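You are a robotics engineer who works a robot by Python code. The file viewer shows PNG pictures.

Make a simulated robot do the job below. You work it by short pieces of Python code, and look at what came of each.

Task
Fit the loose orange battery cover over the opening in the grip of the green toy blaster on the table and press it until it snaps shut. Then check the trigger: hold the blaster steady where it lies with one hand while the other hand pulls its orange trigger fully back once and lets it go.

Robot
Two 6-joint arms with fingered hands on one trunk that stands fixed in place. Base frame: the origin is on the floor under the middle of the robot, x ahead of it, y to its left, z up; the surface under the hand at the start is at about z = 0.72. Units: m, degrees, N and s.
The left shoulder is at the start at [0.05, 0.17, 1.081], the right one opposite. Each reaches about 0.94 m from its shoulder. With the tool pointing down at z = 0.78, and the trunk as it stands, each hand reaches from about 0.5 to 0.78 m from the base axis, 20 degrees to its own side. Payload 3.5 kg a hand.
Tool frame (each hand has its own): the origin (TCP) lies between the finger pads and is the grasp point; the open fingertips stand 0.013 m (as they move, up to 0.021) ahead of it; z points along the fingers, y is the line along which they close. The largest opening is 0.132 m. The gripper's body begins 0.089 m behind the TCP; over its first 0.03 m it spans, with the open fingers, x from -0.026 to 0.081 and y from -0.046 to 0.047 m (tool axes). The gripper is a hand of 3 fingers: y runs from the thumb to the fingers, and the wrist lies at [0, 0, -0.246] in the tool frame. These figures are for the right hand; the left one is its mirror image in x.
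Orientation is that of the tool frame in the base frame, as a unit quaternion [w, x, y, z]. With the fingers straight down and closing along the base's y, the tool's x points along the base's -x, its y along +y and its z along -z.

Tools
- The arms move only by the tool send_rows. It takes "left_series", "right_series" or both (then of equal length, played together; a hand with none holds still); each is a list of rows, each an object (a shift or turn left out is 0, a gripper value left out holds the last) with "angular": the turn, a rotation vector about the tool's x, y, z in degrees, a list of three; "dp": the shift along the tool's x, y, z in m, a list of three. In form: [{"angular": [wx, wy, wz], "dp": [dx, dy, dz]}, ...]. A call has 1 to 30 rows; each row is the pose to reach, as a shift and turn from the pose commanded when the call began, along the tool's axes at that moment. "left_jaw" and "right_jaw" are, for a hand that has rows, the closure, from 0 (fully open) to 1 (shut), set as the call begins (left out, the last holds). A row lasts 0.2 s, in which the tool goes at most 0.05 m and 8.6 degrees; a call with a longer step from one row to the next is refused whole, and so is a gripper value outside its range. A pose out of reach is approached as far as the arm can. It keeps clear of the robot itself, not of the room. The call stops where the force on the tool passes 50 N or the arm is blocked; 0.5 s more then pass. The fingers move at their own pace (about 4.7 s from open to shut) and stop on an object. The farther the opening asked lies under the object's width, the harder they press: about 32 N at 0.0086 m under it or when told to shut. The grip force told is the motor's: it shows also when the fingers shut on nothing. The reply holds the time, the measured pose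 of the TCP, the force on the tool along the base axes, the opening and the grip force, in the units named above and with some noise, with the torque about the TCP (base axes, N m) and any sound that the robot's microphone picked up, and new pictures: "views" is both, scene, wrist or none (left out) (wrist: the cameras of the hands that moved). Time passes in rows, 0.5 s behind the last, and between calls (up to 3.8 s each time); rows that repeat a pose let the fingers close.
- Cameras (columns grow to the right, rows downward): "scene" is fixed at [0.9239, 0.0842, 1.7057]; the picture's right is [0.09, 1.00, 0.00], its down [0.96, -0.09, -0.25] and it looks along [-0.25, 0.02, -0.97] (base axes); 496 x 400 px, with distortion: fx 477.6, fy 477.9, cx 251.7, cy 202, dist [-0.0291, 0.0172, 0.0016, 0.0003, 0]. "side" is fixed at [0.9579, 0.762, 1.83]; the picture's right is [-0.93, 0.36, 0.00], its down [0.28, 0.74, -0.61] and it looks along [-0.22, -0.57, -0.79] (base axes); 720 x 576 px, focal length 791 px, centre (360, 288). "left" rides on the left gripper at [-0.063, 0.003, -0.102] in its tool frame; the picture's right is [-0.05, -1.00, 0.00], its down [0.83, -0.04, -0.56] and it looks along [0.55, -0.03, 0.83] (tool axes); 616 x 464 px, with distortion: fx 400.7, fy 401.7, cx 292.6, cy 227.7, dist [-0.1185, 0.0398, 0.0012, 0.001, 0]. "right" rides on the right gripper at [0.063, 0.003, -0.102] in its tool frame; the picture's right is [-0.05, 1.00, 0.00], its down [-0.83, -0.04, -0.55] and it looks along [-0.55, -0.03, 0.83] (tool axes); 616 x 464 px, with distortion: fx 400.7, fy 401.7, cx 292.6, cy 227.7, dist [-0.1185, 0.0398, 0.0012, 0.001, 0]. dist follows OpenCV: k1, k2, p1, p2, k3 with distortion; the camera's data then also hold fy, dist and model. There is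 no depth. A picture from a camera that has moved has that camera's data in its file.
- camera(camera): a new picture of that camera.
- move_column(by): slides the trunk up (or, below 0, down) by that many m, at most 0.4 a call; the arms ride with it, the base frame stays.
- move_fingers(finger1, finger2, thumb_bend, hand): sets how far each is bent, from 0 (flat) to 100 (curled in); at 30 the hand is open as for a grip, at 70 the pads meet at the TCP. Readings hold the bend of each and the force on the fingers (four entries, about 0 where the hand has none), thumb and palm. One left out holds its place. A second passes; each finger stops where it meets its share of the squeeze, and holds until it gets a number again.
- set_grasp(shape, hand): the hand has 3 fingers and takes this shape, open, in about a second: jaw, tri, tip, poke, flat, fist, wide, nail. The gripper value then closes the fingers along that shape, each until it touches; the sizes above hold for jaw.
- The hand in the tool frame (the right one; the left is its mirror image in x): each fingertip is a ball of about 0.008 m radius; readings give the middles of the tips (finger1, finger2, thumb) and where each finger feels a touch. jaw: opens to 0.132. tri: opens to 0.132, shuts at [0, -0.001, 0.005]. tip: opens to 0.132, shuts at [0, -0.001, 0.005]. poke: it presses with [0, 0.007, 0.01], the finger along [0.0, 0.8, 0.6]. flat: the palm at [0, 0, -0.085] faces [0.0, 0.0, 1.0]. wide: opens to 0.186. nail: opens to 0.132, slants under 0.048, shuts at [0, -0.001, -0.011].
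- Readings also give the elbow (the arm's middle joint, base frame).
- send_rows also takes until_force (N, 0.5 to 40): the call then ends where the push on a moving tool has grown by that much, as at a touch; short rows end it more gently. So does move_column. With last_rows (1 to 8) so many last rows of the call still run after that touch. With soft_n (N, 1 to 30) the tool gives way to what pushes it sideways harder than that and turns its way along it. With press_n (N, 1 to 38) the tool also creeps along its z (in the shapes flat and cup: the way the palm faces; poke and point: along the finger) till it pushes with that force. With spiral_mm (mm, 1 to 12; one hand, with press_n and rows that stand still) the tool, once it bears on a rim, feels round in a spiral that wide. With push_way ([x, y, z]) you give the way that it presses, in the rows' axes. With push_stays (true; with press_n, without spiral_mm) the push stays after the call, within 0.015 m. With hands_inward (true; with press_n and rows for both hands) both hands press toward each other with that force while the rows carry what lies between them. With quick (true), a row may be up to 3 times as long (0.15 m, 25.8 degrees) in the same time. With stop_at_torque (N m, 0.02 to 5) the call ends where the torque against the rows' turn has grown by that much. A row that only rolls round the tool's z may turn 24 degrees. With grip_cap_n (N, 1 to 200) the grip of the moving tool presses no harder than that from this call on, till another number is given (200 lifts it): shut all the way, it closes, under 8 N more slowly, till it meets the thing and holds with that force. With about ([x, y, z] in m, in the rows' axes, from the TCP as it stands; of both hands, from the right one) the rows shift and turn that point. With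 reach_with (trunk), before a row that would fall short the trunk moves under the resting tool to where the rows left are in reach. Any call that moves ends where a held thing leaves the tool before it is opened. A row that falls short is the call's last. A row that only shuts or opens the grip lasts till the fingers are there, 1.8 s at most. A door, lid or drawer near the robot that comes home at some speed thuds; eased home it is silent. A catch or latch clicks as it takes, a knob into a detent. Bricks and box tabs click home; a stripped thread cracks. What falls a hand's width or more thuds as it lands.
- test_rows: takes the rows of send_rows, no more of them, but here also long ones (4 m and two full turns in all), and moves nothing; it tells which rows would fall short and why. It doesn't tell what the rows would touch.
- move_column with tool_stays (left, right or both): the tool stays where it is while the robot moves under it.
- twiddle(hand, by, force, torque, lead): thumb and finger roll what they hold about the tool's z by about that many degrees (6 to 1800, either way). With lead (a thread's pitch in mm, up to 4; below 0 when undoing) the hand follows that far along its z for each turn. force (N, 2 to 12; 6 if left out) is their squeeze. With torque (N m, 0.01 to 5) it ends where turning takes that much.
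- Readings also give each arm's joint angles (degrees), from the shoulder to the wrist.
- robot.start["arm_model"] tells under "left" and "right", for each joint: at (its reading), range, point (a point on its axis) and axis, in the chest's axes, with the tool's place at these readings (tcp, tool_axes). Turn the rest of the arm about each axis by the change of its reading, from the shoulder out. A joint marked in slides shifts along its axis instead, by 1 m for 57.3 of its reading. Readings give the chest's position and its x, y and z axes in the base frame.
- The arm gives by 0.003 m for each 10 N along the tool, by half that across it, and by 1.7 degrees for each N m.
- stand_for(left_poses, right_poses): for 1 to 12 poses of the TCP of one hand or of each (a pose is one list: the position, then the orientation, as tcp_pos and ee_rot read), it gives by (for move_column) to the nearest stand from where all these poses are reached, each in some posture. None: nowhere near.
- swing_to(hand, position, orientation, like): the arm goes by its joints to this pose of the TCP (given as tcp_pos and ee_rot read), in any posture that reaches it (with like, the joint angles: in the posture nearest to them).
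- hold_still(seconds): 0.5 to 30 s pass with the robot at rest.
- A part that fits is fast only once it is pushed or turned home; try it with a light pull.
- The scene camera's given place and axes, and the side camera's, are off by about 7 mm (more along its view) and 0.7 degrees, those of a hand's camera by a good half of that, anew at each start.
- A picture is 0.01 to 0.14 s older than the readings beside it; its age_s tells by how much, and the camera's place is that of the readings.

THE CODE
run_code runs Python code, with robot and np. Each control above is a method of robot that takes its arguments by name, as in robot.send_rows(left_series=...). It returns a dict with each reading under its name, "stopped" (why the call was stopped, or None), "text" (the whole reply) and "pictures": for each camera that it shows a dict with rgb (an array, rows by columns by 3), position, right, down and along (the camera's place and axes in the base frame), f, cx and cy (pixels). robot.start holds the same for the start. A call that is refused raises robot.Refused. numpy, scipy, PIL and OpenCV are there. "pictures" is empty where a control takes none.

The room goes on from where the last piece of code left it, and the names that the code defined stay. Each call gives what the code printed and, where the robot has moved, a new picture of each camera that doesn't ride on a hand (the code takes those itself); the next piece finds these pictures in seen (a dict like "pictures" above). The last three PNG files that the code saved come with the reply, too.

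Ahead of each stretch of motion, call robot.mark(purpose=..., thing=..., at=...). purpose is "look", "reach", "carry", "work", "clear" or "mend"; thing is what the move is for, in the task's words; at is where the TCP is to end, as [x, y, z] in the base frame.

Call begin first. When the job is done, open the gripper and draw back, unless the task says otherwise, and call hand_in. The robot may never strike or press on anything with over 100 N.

Request:
begin()

```text
The code runs in /workdir/runs/start0.
t: 0.0
left_tcp_pos: [0.562, 0.3562, 1.0371]
left_ee_rot: [0.0, -0.001, 1.0, 0.0]
left_wrist_force: [-0.2, 0.9, 0.2]
left_torque: [-0.03, 0.03, 0.01]
left_finger_gap: 0.1322
left_gripper_force: 0.1
left_shape: jaw
left_bend: [30.0, 30.0, 30.0]
left_finger forces: [0.0, 0.1, 0.0, 0.0, 0.0, 0.1]
left_fingertips: [[-0.0116, 0.0744, 0.0053], [0.0119, 0.0734, 0.0049], [-0.0005, -0.0752, 0.0038]]
left_joint angles: [20.0, 110.4, 0.0, 9.3, 0.0, -110.4, 70.0]
left_elbow: [0.4749, 0.3213, 1.248]
right_tcp_pos: [0.6577, -0.1273, 1.0158]
right_ee_rot: [-0.001, 0.0, 1.0, 0.0]
right_wrist_force: [0.5, -0.6, 0.6]
right_torque: [0.01, -0.01, 0.0]
right_finger_gap: 0.1319
right_gripper_force: 0.1
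right_shape: jaw
right_bend: [30.0, 30.0, 30.0]
right_finger forces: [0.0, 0.1, 0.1, 0.0, 0.0, 0.0]
right_fingertips: [[0.0116, 0.0739, 0.0049], [-0.0125, 0.0742, 0.0046], [-0.0002, -0.0746, 0.0041]]
right_joint angles: [-4.0, 106.7, 0.0, 12.3, 0.0, -106.7, -86.0]
right_elbow: [0.5607, -0.1331, 1.2318]
trunk travel left (down, up): [-0.566, 0.144]
chest position: [0.0005, 0.0001, 1.0809]
chest axes: [[1.0, -0.0002, -0.0003], [0.0002, 1.0, -0.0003], [0.0003, 0.0003, 1.0]]
at 0 s; pictures: scene, side
```

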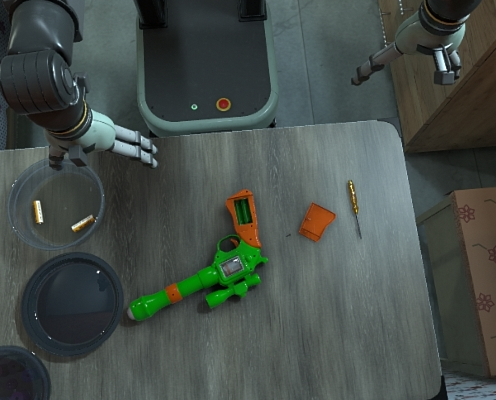

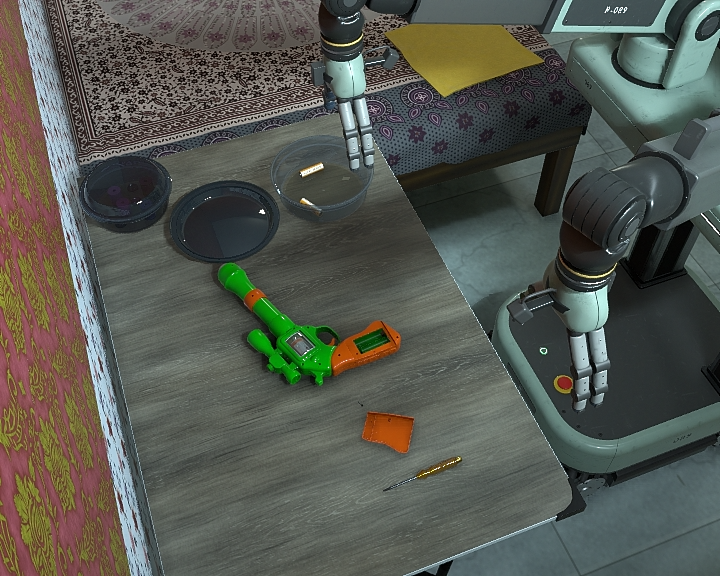

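```python
from PIL import Image
import cv2
print(robot.start.keys())
P=robot.start['pictures']
for k,v in P.items():
    print(k,{a:(b if a!='rgb' else b.shape) for a,b in v.items()})
def crop(p,box,s,name):
    im=Image.fromarray(p['rgb']).crop(box); im=im.resize((im.width*s,im.height*s),Image.BICUBIC); im.save(name)
crop(P['scene'],(190,160,380,320),6,'a.png')
crop(P['side'],(230,290,480,500),5,'b.png')
print(robot.start['arm_model'])
```

```text
dict_keys(['stopped', 'text', 't', 'left_tcp_pos', 'left_ee_rot', 'left_wrist_force', 'left_torque', 'left_finger_gap', 'left_gripper_force', 'left_shape', 'left_bend', 'left_finger forces', 'left_fingertips', 'left_joint angles', 'left_elbow', 'right_tcp_pos', 'right_ee_rot', 'right_wrist_force', 'right_torque', 'right_finger_gap', 'right_gripper_force', 'right_shape', 'right_bend', 'right_finger forces', 'right_fingertips', 'right_joint angles', 'right_elbow', 'trunk travel left (down, up)', 'chest position', 'chest axes', 'pictures', 'arm_model'])
scene {'position': array([0.9239, 0.0842, 1.7057]), 'right': array([0.0905, 0.9959, 0.    ]), 'down': array([ 0.9636, -0.0876, -0.2528]), 'along': array([-0.2517,  0.0229, -0.9675]), 'f': 477.6, 'cx': 251.7, 'cy': 202.0, 'fy': 477.9, 'dist': array([-0.0291,  0.0172,  0.0016,  0.0003,  0.    ]), 'model': 'radial', 'age_s': 0.073, 'rgb': (400, 496, 3)}
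right {'position': array([ 0.5939, -0.1234,  1.1172]), 'right': array([ 5.150e-02,  9.986e-01, -5.000e-04]), 'down': array([ 0.8312, -0.0425,  0.5543]), 'along': array([ 0.5536, -0.029 , -0.8323]), 'f': 400.7, 'cx': 292.6, 'cy': 227.7, 'fy': 401.7, 'dist': array([-0.1185,  0.0398,  0.0012,  0.001 ,  0.    ]), 'model': 'radial', 'age_s': 0.026, 'rgb': (464, 616, 3)}
left {'position': array([0.624 , 0.3595, 1.1394]), 'right': array([ 0.0511, -0.9987,  0.001 ]), 'down': array([-0.8307, -0.042 ,  0.555 ]), 'along': array([-0.5543, -0.0292, -0.8319]), 'f': 400.7, 'cx': 292.6, 'cy': 227.7, 'fy': 401.7, 'dist': array([-0.1185,  0.0398,  0.0012,  0.001 ,  0.    ]), 'model': 'radial', 'age_s': 0.036, 'rgb': (464, 616, 3)}
side {'position': array([0.9579, 0.762 , 1.83  ]), 'right': array([-0.9345,  0.356 ,  0.    ]), 'down': array([ 0.282 ,  0.7402, -0.6104]), 'along': array([-0.2173, -0.5704, -0.7921]), 'f': 791.3, 'cx': 360.0, 'cy': 288.0, 'age_s': 0.083, 'rgb': (576, 720, 3)}
{'left': {'at': [20.0, 110.45, 0.01, 9.25, -0.03, -110.43, 69.98], 'range': [[-107.0, 107.0], [38.0, 138.0], [0.0, 0.0], [0.0, 16.0], [-164.0, 164.0], [-115.0, 115.0], [-172.0, 172.0]], 'point': [[0.0498, 0.1697, -0.1292], [0.0497, 0.1697, 0.0008], [0.3138, 0.2658, 0.1057], [0.4736, 0.324, 0.1691], [0.4736, 0.324, 0.1691], [0.5616, 0.356, 0.2041], [0.5617, 0.3561, 0.1391]], 'axis': [[-0.0003, -0.0003, 1.0], [0.3421, -0.9397, -0.0002], [0.0, 0.0, 0.0], [0.8804, 0.3204, 0.3497], [-0.8804, -0.3204, -0.3497], [0.3422, -0.9396, -0.0006], [-0.0004, -0.0008, 1.0]], 'slides': [False, False, False, True, False, False, False], 'tcp': [0.5617, 0.3562, -0.0422], 'tool_axes': [[-1.0, 0.0002, -0.0004], [0.0002, 1.0, 0.0008], [0.0004, 0.0008, -1.0]]}, 'right': {'at': [-4.01, 106.66, 0.0, 12.33, 0.0, -106.67, -85.98], 'range':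 [[-107.0, 107.0], [38.0, 138.0], [0.0, 0.0], [0.0, 16.0], [-164.0, 164.0], [-115.0, 115.0], [-172.0, 172.0]], 'point': [[0.0498, -0.1703, -0.1293], [0.0497, -0.1703, 0.0007], [0.3364, -0.1502, 0.0868], [0.5611, -0.1345, 0.1543], [0.5611, -0.1345, 0.1543], [0.6567, -0.1278, 0.183], [0.6567, -0.1278, 0.118]], 'axis': [[0.0003, 0.0003, -1.0], [0.07, -0.9975, -0.0002], [0.0, 0.0, 0.0], [0.9556, 0.0669, 0.287], [0.9556, 0.0669, 0.287], [0.0699, -0.9976, -0.0002], [0.0002, 0.0002, -1.0]], 'slides': [False, False, False, True, False, False, False], 'tcp': [0.6567, -0.1277, -0.0634], 'tool_axes': [[-1.0, 0.0002, -0.0002], [0.0002, 1.0, 0.0002], [0.0002, 0.0002, -1.0]]}}
at 0 s; pictures: a.png, b.png
```

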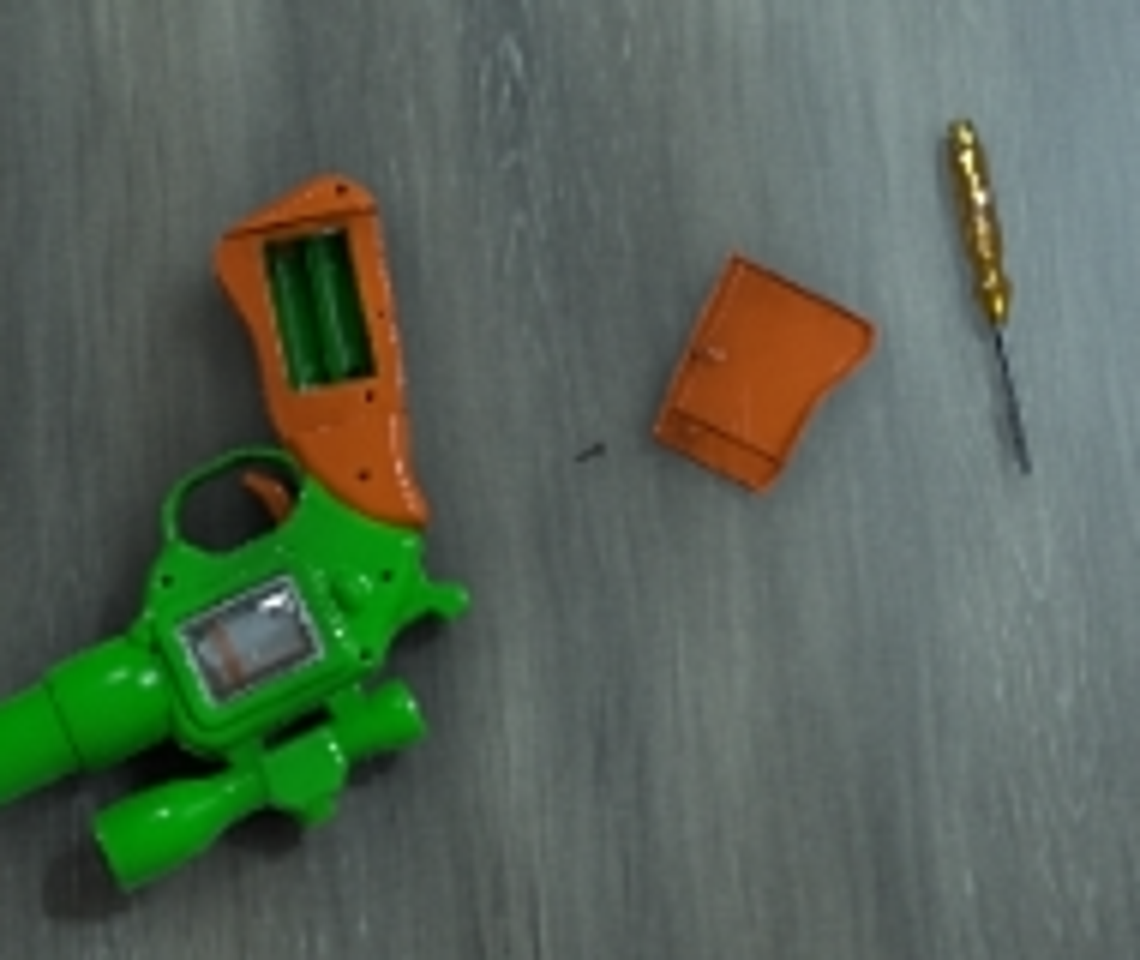

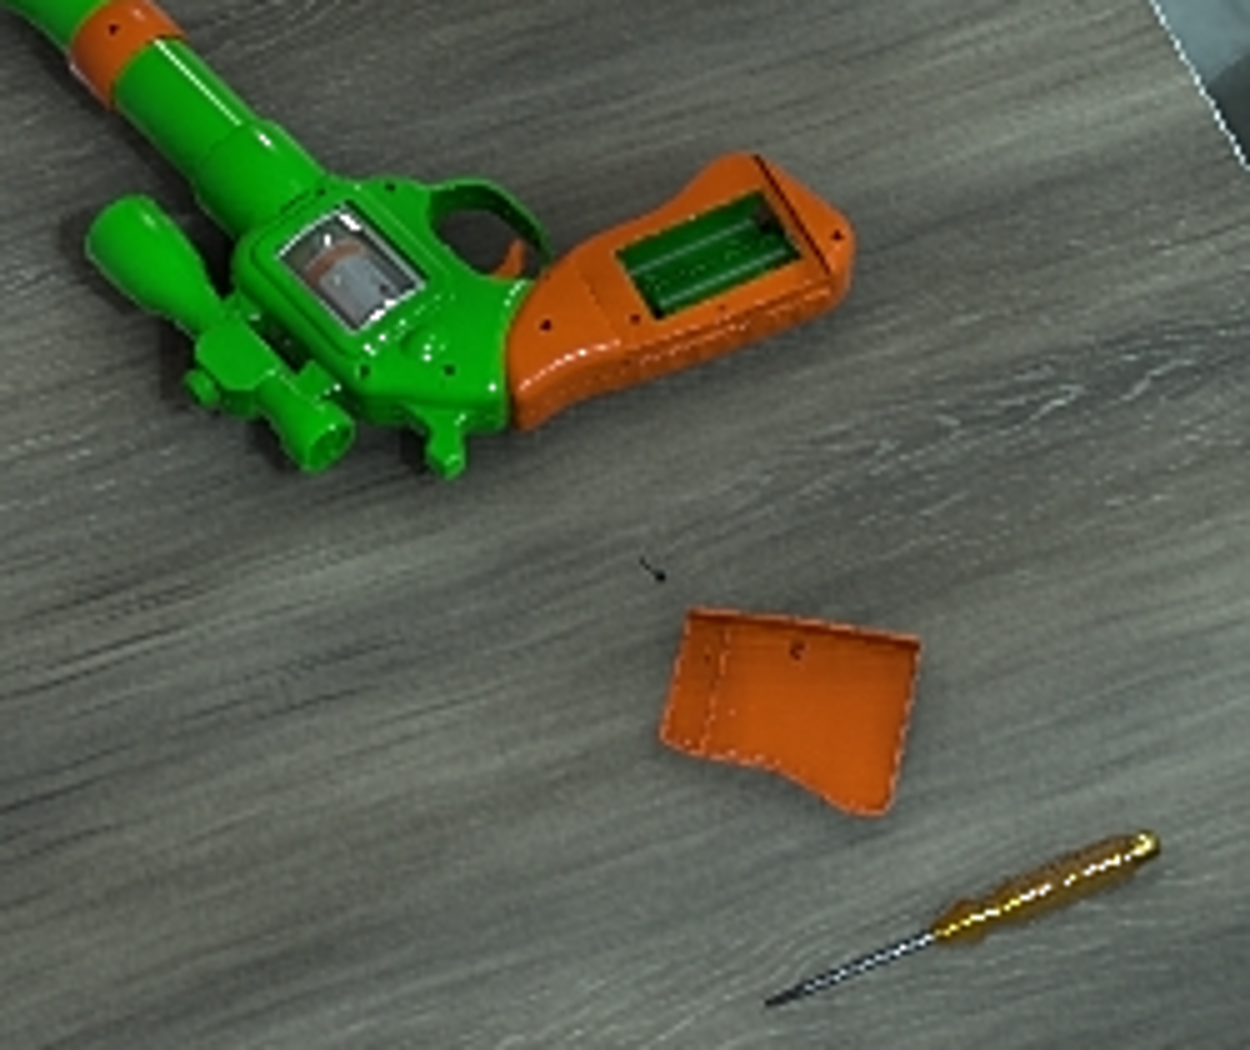

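```python
for k in ['left','right']:
    Image.fromarray(P[k]['rgb']).resize((1232,928),Image.BICUBIC).save(k+'.png')
print(robot.start['text'])
```

```text
t: 0.0
left_tcp_pos: [0.562, 0.3562, 1.0371]
left_ee_rot: [0.0, -0.001, 1.0, 0.0]
left_wrist_force: [-0.2, 0.9, 0.2]
left_torque: [-0.03, 0.03, 0.01]
left_finger_gap: 0.1322
left_gripper_force: 0.1
left_shape: jaw
left_bend: [30.0, 30.0, 30.0]
left_finger forces: [0.0, 0.1, 0.0, 0.0, 0.0, 0.1]
left_fingertips: [[-0.0116, 0.0744, 0.0053], [0.0119, 0.0734, 0.0049], [-0.0005, -0.0752, 0.0038]]
left_joint angles: [20.0, 110.4, 0.0, 9.3, 0.0, -110.4, 70.0]
left_elbow: [0.4749, 0.3213, 1.248]
right_tcp_pos: [0.6577, -0.1273, 1.0158]
right_ee_rot: [-0.001, 0.0, 1.0, 0.0]
right_wrist_force: [0.5, -0.6, 0.6]
right_torque: [0.01, -0.01, 0.0]
right_finger_gap: 0.1319
right_gripper_force: 0.1
right_shape: jaw
right_bend: [30.0, 30.0, 30.0]
right_finger forces: [0.0, 0.1, 0.1, 0.0, 0.0, 0.0]
right_fingertips: [[0.0116, 0.0739, 0.0049], [-0.0125, 0.0742, 0.0046], [-0.0002, -0.0746, 0.0041]]
right_joint angles: [-4.0, 106.7, 0.0, 12.3, 0.0, -106.7, -86.0]
right_elbow: [0.5607, -0.1331, 1.2318]
trunk travel left (down, up): [-0.566, 0.144]
chest position: [0.0005, 0.0001, 1.0809]
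chest axes: [[1.0, -0.0002, -0.0003], [0.0002, 1.0, -0.0003], [0.0003, 0.0003, 1.0]]
at 0 s; pictures: left.png, right.png
```

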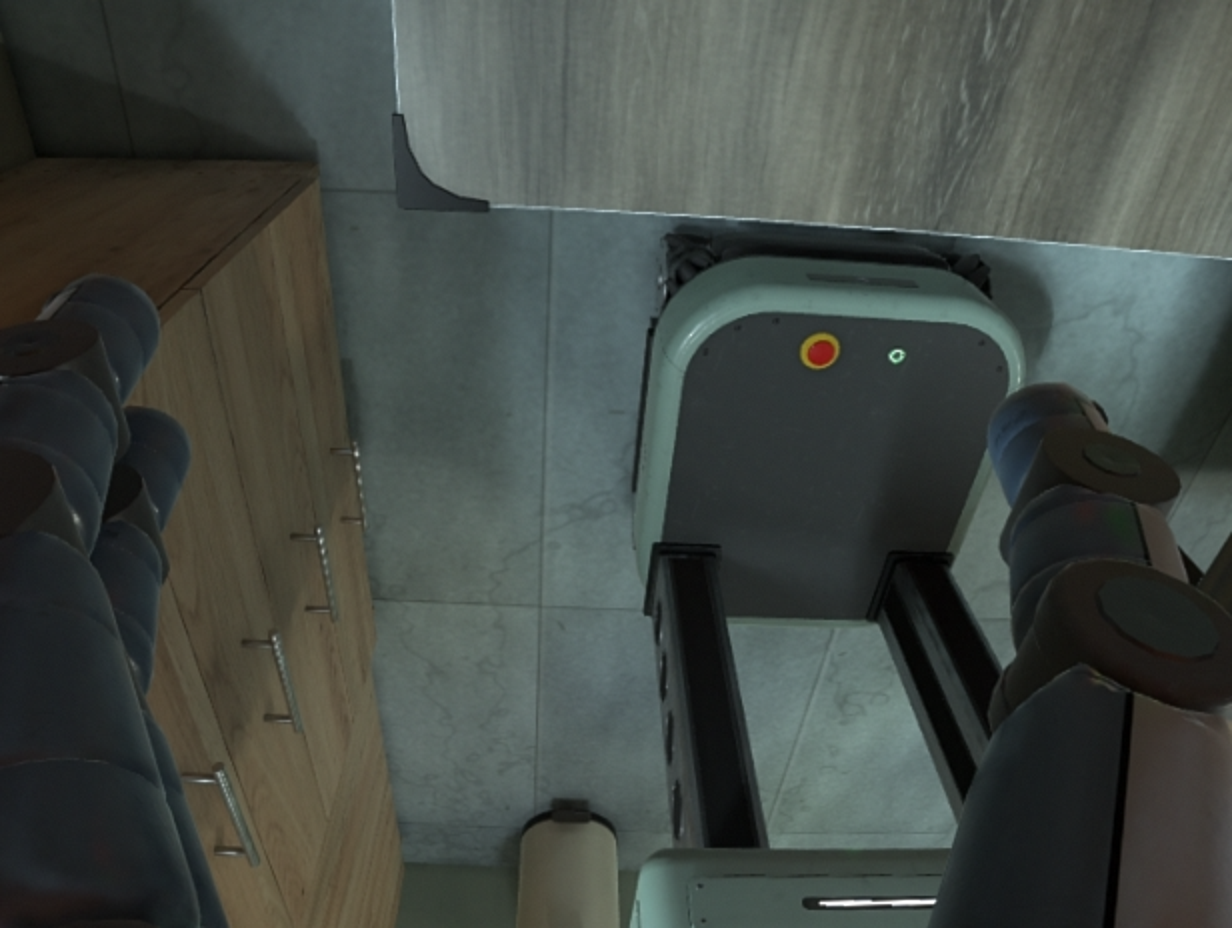

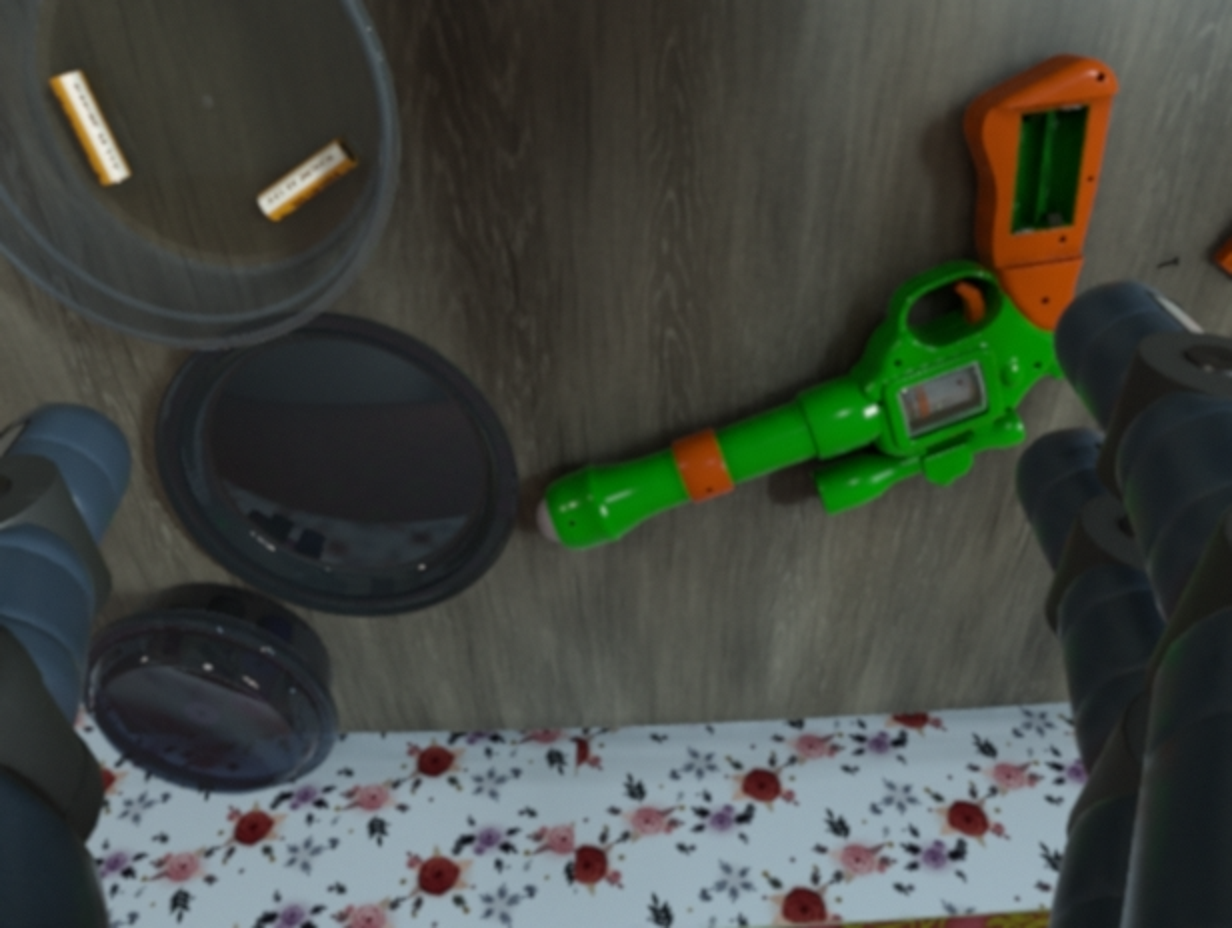

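```python
from scipy.spatial.transform import Rotation as Rot, Slerp
np.set_printoptions(precision=4,suppress=True)
def Kd(p):
    K=np.array([[p['f'],0,p['cx']],[0,p.get('fy',p['f']),p['cy']],[0,0,1.]])
    d=np.array(p.get('dist',np.zeros(5)),float)
    return K,d
def Rc(p): return np.array([p['right'],p['down'],p['along']],float)
def ray(p,uv):
    K,d=Kd(p)
    n=cv2.undistortPointsIter(np.array(uv,float).reshape(-1,1,2),K,d,None,None,(3,50,1e-10)).reshape(-1,2)[0]
    v=Rc(p).T@np.array([n[0],n[1],1]); return np.array(p['position'],float),v/np.linalg.norm(v)
def onz(p,uv,z):
    o,v=ray(p,uv); return o+v*(z-o[2])/v[2]
def proj(p,X):
    K,d=Kd(p); X=np.atleast_2d(np.array(X,float)); Xc=(X-p['position'])@Rc(p).T
    return cv2.projectPoints(Xc,np.zeros(3),np.zeros(3),K,d)[0].reshape(-1,2)
def tri(obs):
    A=np.zeros((3,3));b=np.zeros(3)
    for p,uv in obs:
        o,v=ray(p,uv);M=np.eye(3)-np.outer(v,v);A+=M;b+=M@o
    X=np.linalg.solve(A,b)
    return X,[proj(p,X)[0]-uv for p,uv in obs]
def shot(c,n=1):
    ps=[]
    for i in range(n):
        r=robot.camera(camera=c); ps.append(r['pictures'][c])
    p=dict(ps[-1]); p['rgb']=np.mean([q['rgb'].astype(float) for q in ps],0).round().astype(np.uint8)
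    for k in ['position','right','down','along']: p[k]=np.mean([q[k] for q in ps],0)
    p['r']={k:v for k,v in r.items() if k!='pictures'}
    return p
def crop(p,box,s,name,gam=1.0,pts=None,grid=True):
    a=p['rgb'][box[1]:box[3],box[0]:box[2]]
    a=(255*(a/255.)**gam).astype(np.uint8)
    a=cv2.resize(a,None,fx=s,fy=s,interpolation=cv2.INTER_CUBIC).copy()
    if grid:
        st=10 if s>=5 else 50
        for u in range((box[0]//st+1)*st,box[2],st):
            x=int((u-box[0]+.5)*s); cv2.line(a,(x,0),(x,8),(255,255,255),1); cv2.putText(a,str(u),(x-12,20),0,0.4,(255,255,255),1)
        for v in range((box[1]//st+1)*st,box[3],st):
            y=int((v-box[1]+.5)*s); cv2.line(a,(0,y),(8,y),(255,255,255),1); cv2.putText(a,str(v),(10,y+4),0,0.4,(255,255,255),1)
    if pts is not None:
        for u,v in pts: cv2.circle(a,(int((u-box[0]+.5)*s),int((v-box[1]+.5)*s)),2,(0,255,255),-1)
    Image.fromarray(a).save(name)
S0=shot('scene',6); D0=shot('side',6); R0=shot('right',4)
print(R0['r'].get('t'), R0['r']['text'])
crop(S0,(205,180,345,260),9,'a.png',.8)
crop(D0,(350,400,425,460),16,'b.png',.8)
crop(D0,(305,310,410,390),12,'c.png',.8)
```

```text
None taken
at 0 s; pictures: a.png, b.png, c.png
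```

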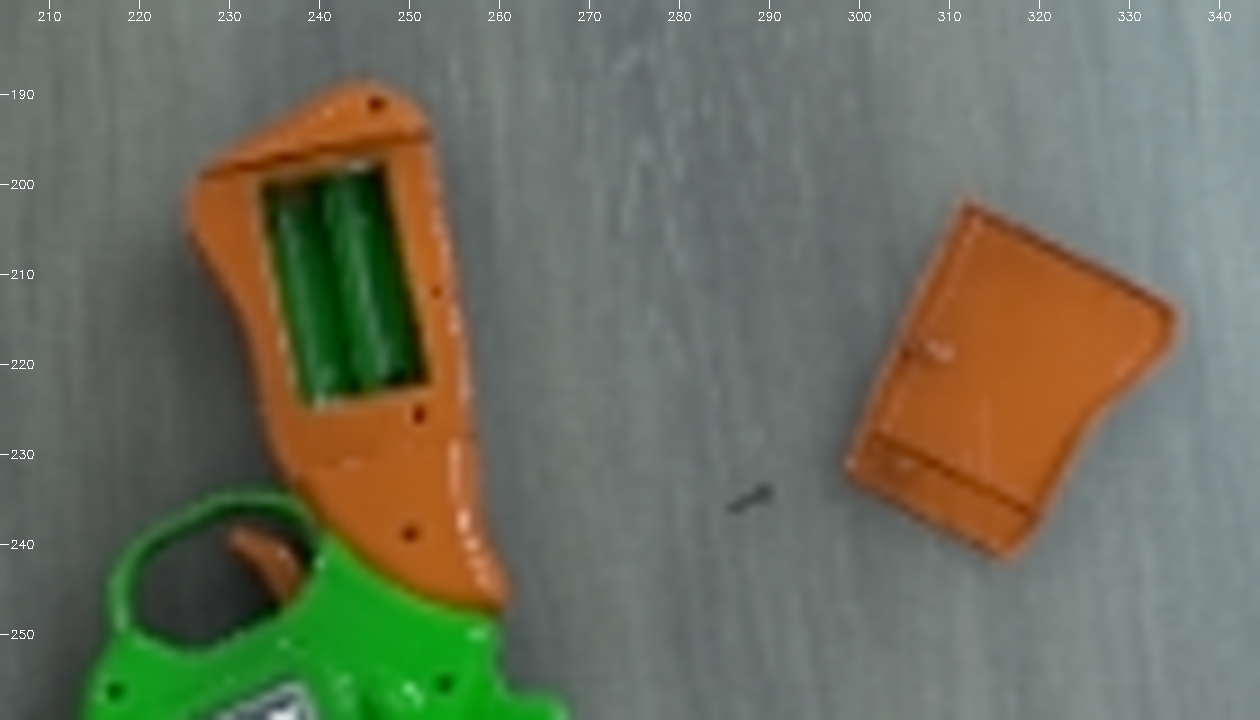

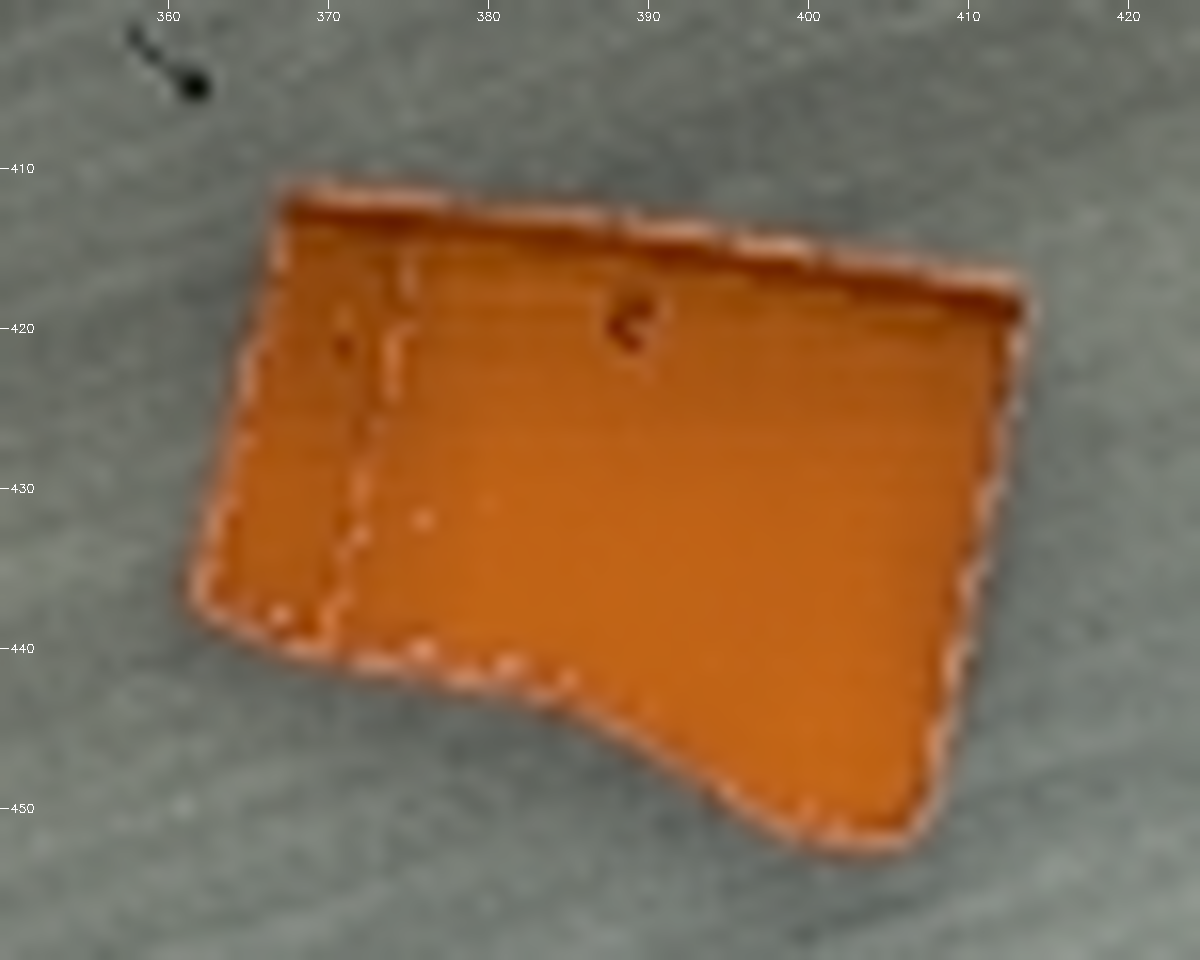

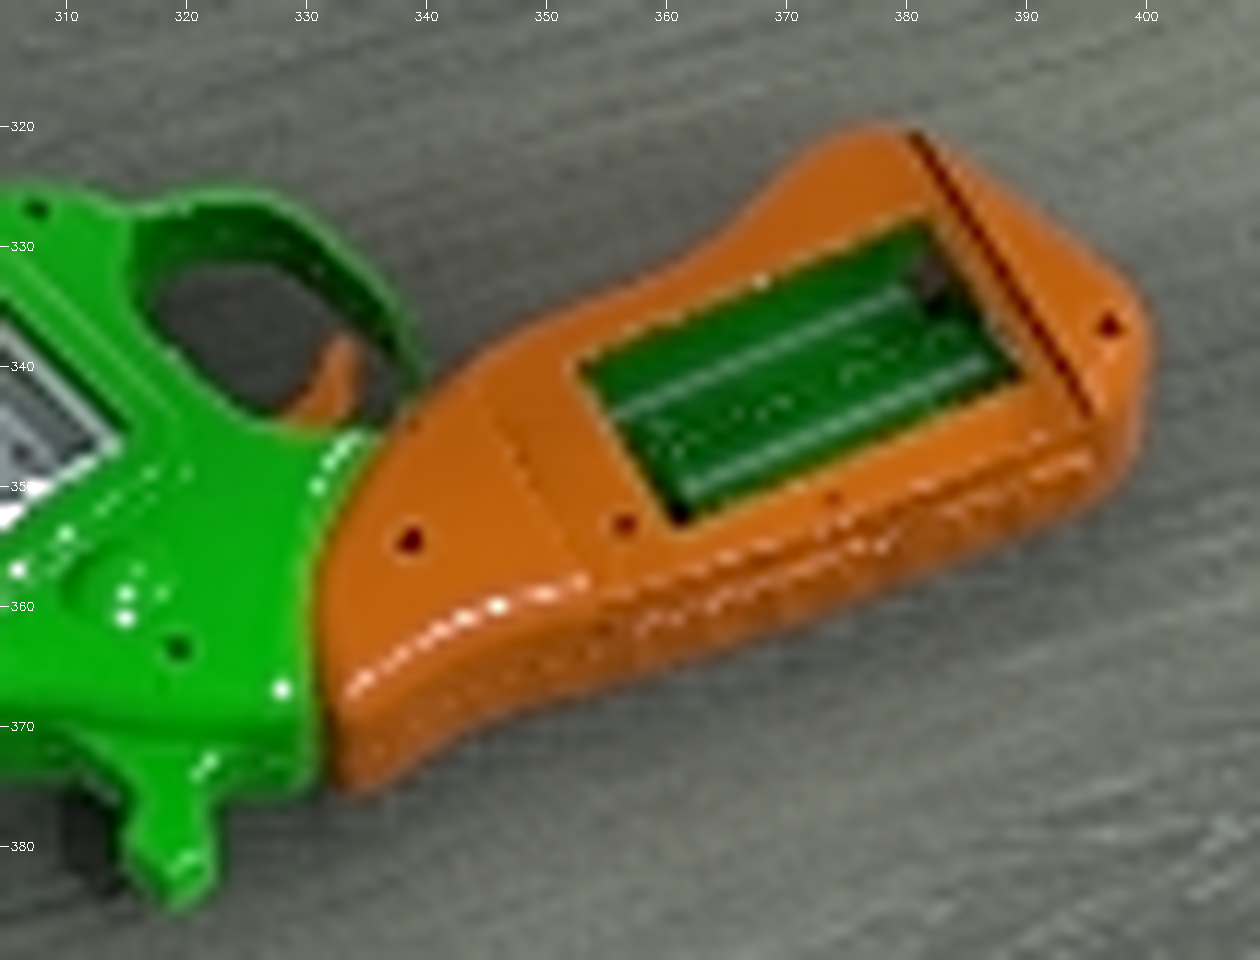

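```python
crop(R0,(430,15,616,200),6,'a.png',.8)
F={
'hole_butt':[(246.4,191.1),(396.9,336.6)],
'hole_mid':[(251.1,225.5),(356.6,353.2)],
'hole_top':[(250.0,238.8),(338.7,354.6)],
'hole_g':[(254.0,255.5),(319.3,363.5)],
'hole_g2':[(217.3,256.2),(307.6,326.9)],
'screwhead':[(289.6,234.3),(361.6,404.9)],
'c_A':[(312.0,201.7),(413.6,417.2)],
'c_B':[(298.5,231.5),(366.9,411.5)],
'c_C':[(316.2,241.9),(361.7,437.0)],
'c_D':[(335.3,213.6),(407.0,451.8)],
}
for k,(a,b) in F.items():
    X,e=tri([(S0,a),(D0,b)]); print(k,X,e)
```

```text
hole_butt [0.6445 0.0981 0.7453] [array([-0.1617, -2.3065]), array([-2.6654,  1.2739])]
hole_mid [0.7172 0.1014 0.7401] [array([-0.141 , -2.4475]), array([-2.8846,  1.2077])]
hole_top [0.7461 0.0966 0.7453] [array([-0.1223, -2.2744]), array([-2.6842,  1.0689])]
hole_g [0.781  0.1016 0.7457] [array([-0.1093, -2.2432]), array([-2.6681,  0.9915])]
hole_g2 [0.776  0.0278 0.747 ] [array([-0.0939, -2.2202]), array([-2.5549,  0.9443])]
screwhead [0.7386 0.181  0.7158] [array([-0.1334, -2.2698]), array([-2.8108,  1.1393])]
c_A [0.6734 0.2354 0.7249] [array([-0.1741, -2.807 ]), array([-3.5099,  1.575 ])]
c_B [0.7363 0.1993 0.7242] [array([-0.1277, -2.0987]), array([-2.6125,  1.0728])]
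c_C [0.7595 0.2346 0.7176] [array([-0.1535, -2.5448]), array([-3.2367,  1.2711])]
c_D [0.7032 0.2827 0.7175] [array([-0.1463, -2.2854]), array([-2.9478,  1.2794])]
at 0 s; pictures: a.png
```

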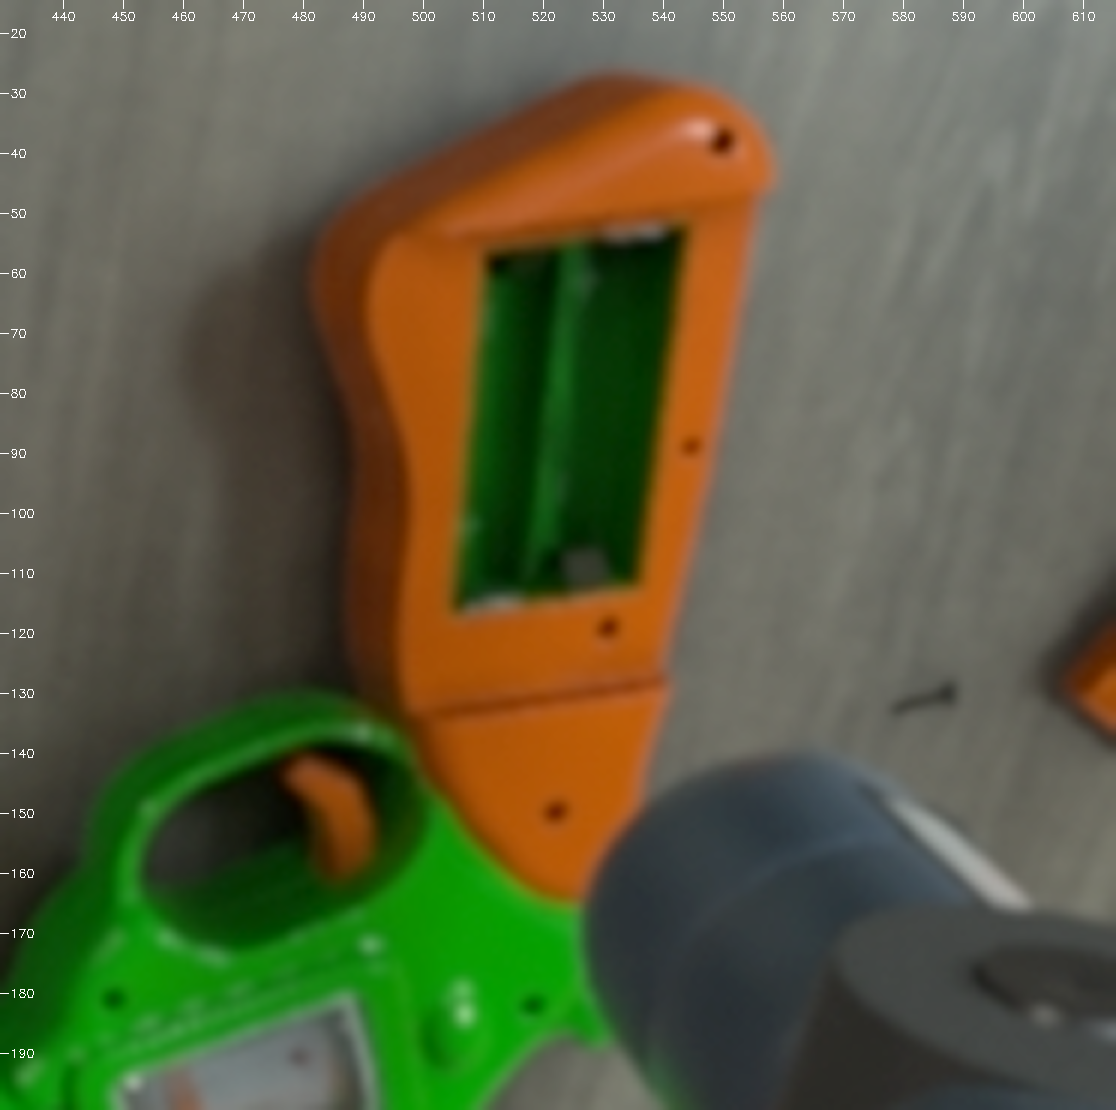

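```python
def q2R(q): return Rot.from_quat([q[1],q[2],q[3],q[0]]).as_matrix()
def R2q(R):
    q=Rot.from_matrix(R).as_quat(); return [float(q[3]),float(q[0]),float(q[1]),float(q[2])]
def unit(v): v=np.array(v,float); return v/np.linalg.norm(v)
def frame(y,z):
    z=unit(z); y=np.array(y,float); y=unit(y-z*(y@z)); return np.column_stack([np.cross(y,z),y,z])
def pose(p,R): return [float(a) for a in p]+R2q(R)
AM=robot.start['arm_model']
def fk(h,q,chest=np.array([0.0005,0.0001,1.0809])):
    m=AM[h]; p=np.array(m['tcp']); R=np.array(m['tool_axes']).T
    for i in range(6,-1,-1):
        d=q[i]-m['at'][i]; a=np.array(m['axis'][i]); 
        if np.linalg.norm(a)<.5: continue
        a=unit(a); c=np.array(m['point'][i])
        if m['slides'][i]: p=p+a*d/57.3
        else:
            Q=Rot.from_rotvec(a*np.radians(d)).as_matrix(); p=c+Q@(p-c); R=Q@R
    return p+chest,R
from scipy.optimize import least_squares
def ik(h,p,R,q0=None,cz=1.0809):
    q0=np.array(AM[h]['at'] if q0 is None else q0,float)
    def f(q):
        pp,RR=fk(h,q,np.array([0.0005,0.0001,cz])); return np.r_[(pp-p)*10,Rot.from_matrix(RR@R.T).as_rotvec(),(q-q0)*1e-6]
    s=least_squares(f,q0); return s.x.round(1)
RL_pick=frame([-0.866,0.5,0],[0,0,-1]); pL_pick=np.array([0.715,0.237,0.735])
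RR_put=frame([-0.08,1,0],[0,0,-1]); pR_put=np.array([0.695,0.09,0.755])
RLh=frame([-1,0,0],[0,-1,0]); RRh=frame([0,0,1],[0,1,0]); ph=np.array([0.65,0.06,0.92])
for cz in [1.0809,1.0]:
    print(ik('left',pL_pick,RL_pick,cz=cz),ik('left',ph,RLh,cz=cz))
    print(ik('right',pR_put,RR_put,cz=cz),ik('right',ph,RRh,cz=cz))
r=robot.stand_for(left_poses=[pose(pL_pick,RL_pick),pose(ph,RLh)],right_poses=[pose(ph,RRh),pose(pR_put,RR_put),pose(pR_put+[0,0,.06],RR_put)]);print(r['text'])
for dx in [0,0.003,0.006,0.01,0.02]:
    r=robot.stand_for(right_poses=[pose(pR_put+[dx,0,0],RR_put)]);print(dx,r['text'])
for uv in [(226.7,199.2),(252,194.4),(237,231.7),(257,228.5),(233.5,200),(247.3,197.5),(252,222),(238.2,224.7)]:
    print(uv,onz(S0,uv,0.742))
```

```text
[  5.8  81.4   0.   14.6   0.  -81.5 144.2] [  12.8   75.3    0.    12.4   86.7 -102.4  164.9]
[-22.   83.4  -0.   16.   -0.  -83.4 -72.6] [   1.6   74.9   -0.    11.5   89.6  -91.5 -105.1]
[  5.8  88.3   0.   14.2   0.  -88.3 144.2] [  12.8   82.5    0.    11.5   88.3 -102.7  172.3]
[-22.   90.   -0.   15.8  -0.  -90.1 -72.6] [  1.5  82.3   0.   10.6  89.8 -91.5 -97.7]
by: None
0 by: None
0.003 by: None
0.006 by: None
0.01 by: None
0.02 by: None
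(226.7, 199.2) [0.6624 0.0555 0.742 ]
(252, 194.4) [0.6569 0.1091 0.742 ]
(237, 231.7) [0.7332 0.0713 0.742 ]
(257, 228.5) [0.7302 0.1128 0.742 ]
(233.5, 200) [0.6655 0.0696 0.742 ]
(247.3, 197.5) [0.6627 0.0987 0.742 ]
(252, 222) [0.7157 0.1038 0.742 ]
(238.2, 224.7) [0.7188 0.0749 0.742 ]
at 0 s; pictures: scene, side
```

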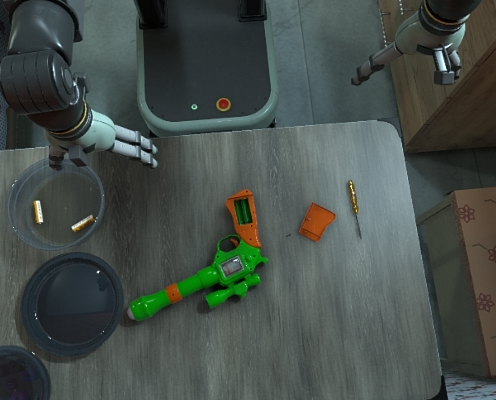

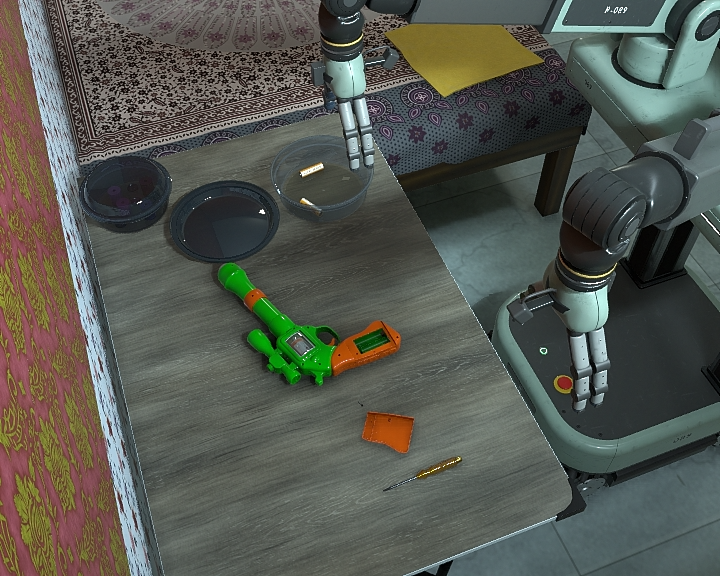

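```python
CMD={h:(np.array(robot.start[h+'_tcp_pos'],float),q2R(robot.start[h+'_ee_rot'])) for h in ['left','right']}
def row(h,p,R):
    p0,R0_=CMD[h]
    return {'dp':[float(a) for a in R0_.T@(np.array(p)-p0)],'angular':[float(a) for a in np.degrees(Rot.from_matrix(R0_.T@R).as_rotvec())]}
for dx in [0.01,0,-0.005,-0.01,-0.015,-0.02,-0.03]:
    r=robot.test_rows(right_series=[row('right',pR_put+[dx,0,0],RR_put)]);print(dx,r['text'])
    r=robot.stand_for(right_poses=[pose(pR_put+[dx,0,0],RR_put)]);print('   ',r['text'])
print(robot.stand_for(left_poses=[pose(pL_pick,RL_pick)])['text'])
print(robot.stand_for(left_poses=[pose(ph,RLh)])['text'])
print(robot.stand_for(right_poses=[pose(ph,RRh)])['text'])
```

```text
0.01 right hand would fall short: row 1 (row 1: joint 3 at its end (1 is at the shoulder); short by 0.025 m and 0.0 degrees; no clear posture reaches the last pose from here; it does with the tool turned by [23.0, -19.0, 0.0] degrees about the base axes; with reach_with the robot looks for a place from which the rows are in reach)
right fingertips at the last pose, as now bent (base frame): [[0.687, 0.163, 0.751], [0.711, 0.165, 0.751], [0.711, 0.015, 0.752]]
    by: None
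0 right hand would fall short: row 1 (row 1: joint 3 at its end (1 is at the shoulder); short by 0.005 m and 0.0 degrees; the last pose is in reach with the trunk moved by -0.05 m; with reach_with the robot looks for a place from which the rows are in reach)
right fingertips at the last pose, as now bent (base frame): [[0.677, 0.163, 0.751], [0.701, 0.165, 0.751], [0.701, 0.015, 0.752]]
    by: None
-0.005 every row is in reach
right fingertips at the last pose, as now bent (base frame): [[0.672, 0.163, 0.751], [0.696, 0.165, 0.751], [0.696, 0.015, 0.752]]
    by: None
-0.01 every row is in reach
right fingertips at the last pose, as now bent (base frame): [[0.667, 0.163, 0.751], [0.691, 0.165, 0.751], [0.691, 0.015, 0.752]]
    by: None
-0.015 every row is in reach
right fingertips at the last pose, as now bent (base frame): [[0.662, 0.163, 0.751], [0.686, 0.165, 0.751], [0.686, 0.015, 0.752]]
    by: None
-0.02 every row is in reach
right fingertips at the last pose, as now bent (base frame): [[0.657, 0.163, 0.751], [0.681, 0.165, 0.751], [0.681, 0.015, 0.752]]
    by: None
-0.03 every row is in reach
right fingertips at the last pose, as now bent (base frame): [[0.647, 0.163, 0.751], [0.671, 0.165, 0.751], [0.671, 0.015, 0.752]]
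    by: None
by: None
by: -0.1
by: -0.1
at 0 s; pictures: scene, side
```

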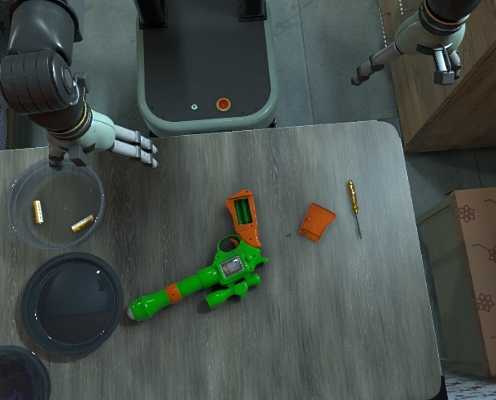

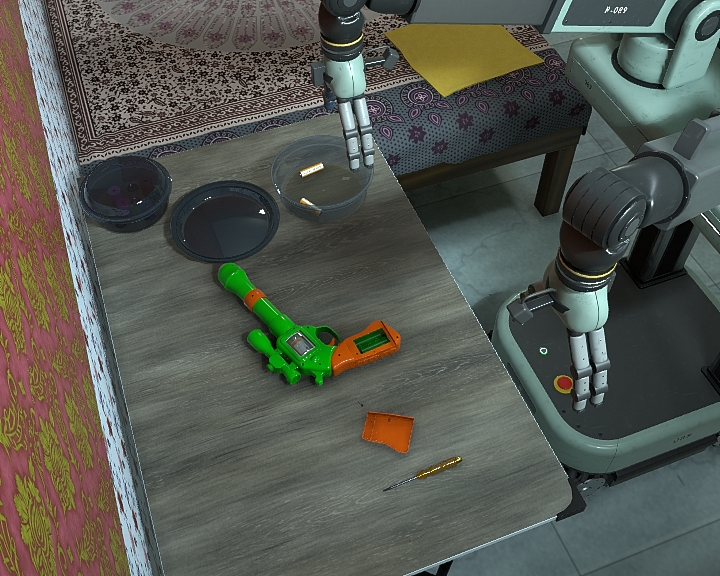

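```python
def ease(t): return 0.5*(t)+0.5*(3*t*t-2*t**3)
def seg(p0,Ra,p1,Rb,n,e=ease):
    rv=Rot.from_matrix(Ra.T@Rb).as_rotvec()
    return [(p0+(np.array(p1)-p0)*e(i/n),Ra@Rot.from_rotvec(rv*e(i/n)).as_matrix()) for i in range(1,n+1)]
def nrows(h,p,R,v=0.03,w=6.3):
    p0,Ra=CMD[h]
    return int(max(1,np.ceil(np.linalg.norm(np.array(p)-p0)/v),np.ceil(np.degrees(np.linalg.norm(Rot.from_matrix(Ra.T@R).as_rotvec()))/w)))
LAST={}
def brief(r,hs):
    print('t',r.get('t'),'stopped',r['stopped'])
    for h in hs:
        print(h,{k[len(h)+1:]:(np.array(v).round(4).tolist() if not isinstance(v,(str,dict)) and k!=h+'_touch' else v) for k,v in r.items() if k.startswith(h+'_')})
def play(paths,quiet=False,**kw):
    a={h+'_series':[row(h,p,R) for p,R in ps] for h,ps in paths.items()}
    r=robot.send_rows(**a,**kw); LAST['r']=r
    for h,ps in paths.items():
        if r['stopped'] or 'press_n' in kw or 'soft_n' in kw:
            CMD[h]=(np.array(r[h+'_tcp_pos'],float),q2R(r[h+'_ee_rot']))
        else: CMD[h]=(np.array(ps[-1][0],float),ps[-1][1])
        print(h,'err',np.array(r[h+'_tcp_pos'])-ps[-1][0],np.degrees(Rot.from_matrix(q2R(r[h+'_ee_rot'])@ps[-1][1].T).as_rotvec()).round(2))
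    if not quiet: print(r['text'])
    return r
def go(h,p,R=None,n=None,v=0.03,**kw):
    R=CMD[h][1] if R is None else R
    n=n or nrows(h,p,R,v)
    return play({h:seg(*CMD[h],np.array(p,float),R,n)},**kw)
hov=np.array([0.715,0.237,0.835])
robot.mark(purpose='reach',thing='orange battery cover',at=[0.715,0.237,0.737])
r=go('left',hov,RL_pick,left_jaw=0.25)
L1=shot('left',4)
crop(L1,(0,0,616,464),2,'a.png',.8)
```

```text
left err [-0.0002 -0.0013 -0.0022] [-0.1  -0.06 -0.25]
t: 2.6
left_tcp_pos: [0.7148, 0.2357, 0.8328]
left_ee_rot: [0.0, -0.498, 0.867, -0.001]
left_wrist_force: [-0.3, 0.0, 0.4]
left_torque: [0.05, 0.02, -0.02]
left_finger_gap: 0.0969
left_gripper_force: 0.1
left_shape: jaw
left_bend: [40.0, 40.0, 41.0]
left_finger forces: [0.0, 0.0, 0.0, 0.0, 0.0, 0.0]
left_fingertips: [[-0.012, 0.0563, 0.0053], [0.0118, 0.0567, 0.005], [-0.0003, -0.0582, 0.0044]]
left_joint angles: [5.7, 90.0, 0.0, 14.2, 0.1, -90.0, 143.9]
left_elbow: [0.6161, 0.2281, 1.0839]
right_tcp_pos: [0.6581, -0.1272, 1.0159]
right_ee_rot: [-0.001, 0.0, 1.0, 0.0]
right_wrist_force: [0.1, 0.1, -0.6]
right_torque: [0.03, 0.02, -0.02]
right_finger_gap: 0.1319
right_gripper_force: 0.0
right_shape: jaw
right_bend: [30.0, 30.0, 30.0]
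right_finger forces: [0.0, 0.1, 0.0, 0.1, 0.0, 0.0]
right_fingertips: [[0.0116, 0.0739, 0.0049], [-0.0125, 0.0742, 0.0046], [-0.0002, -0.0746, 0.0041]]
right_joint angles: [-4.0, 106.7, 0.0, 12.3, 0.0, -106.7, -85.9]
right_elbow: [0.5608, -0.1349, 1.233]
left joints allow a turn about the tool's z of: [310.0, -20.0]
trunk travel left (down, up): [-0.566, 0.144]
chest position: [0.0006, -0.0001, 1.0809]
chest axes: [[1.0, 0.0, -0.0004], [0.0, 1.0, -0.0001], [0.0004, 0.0001, 1.0]]
at 3 s; pictures: scene, side, a.png
```

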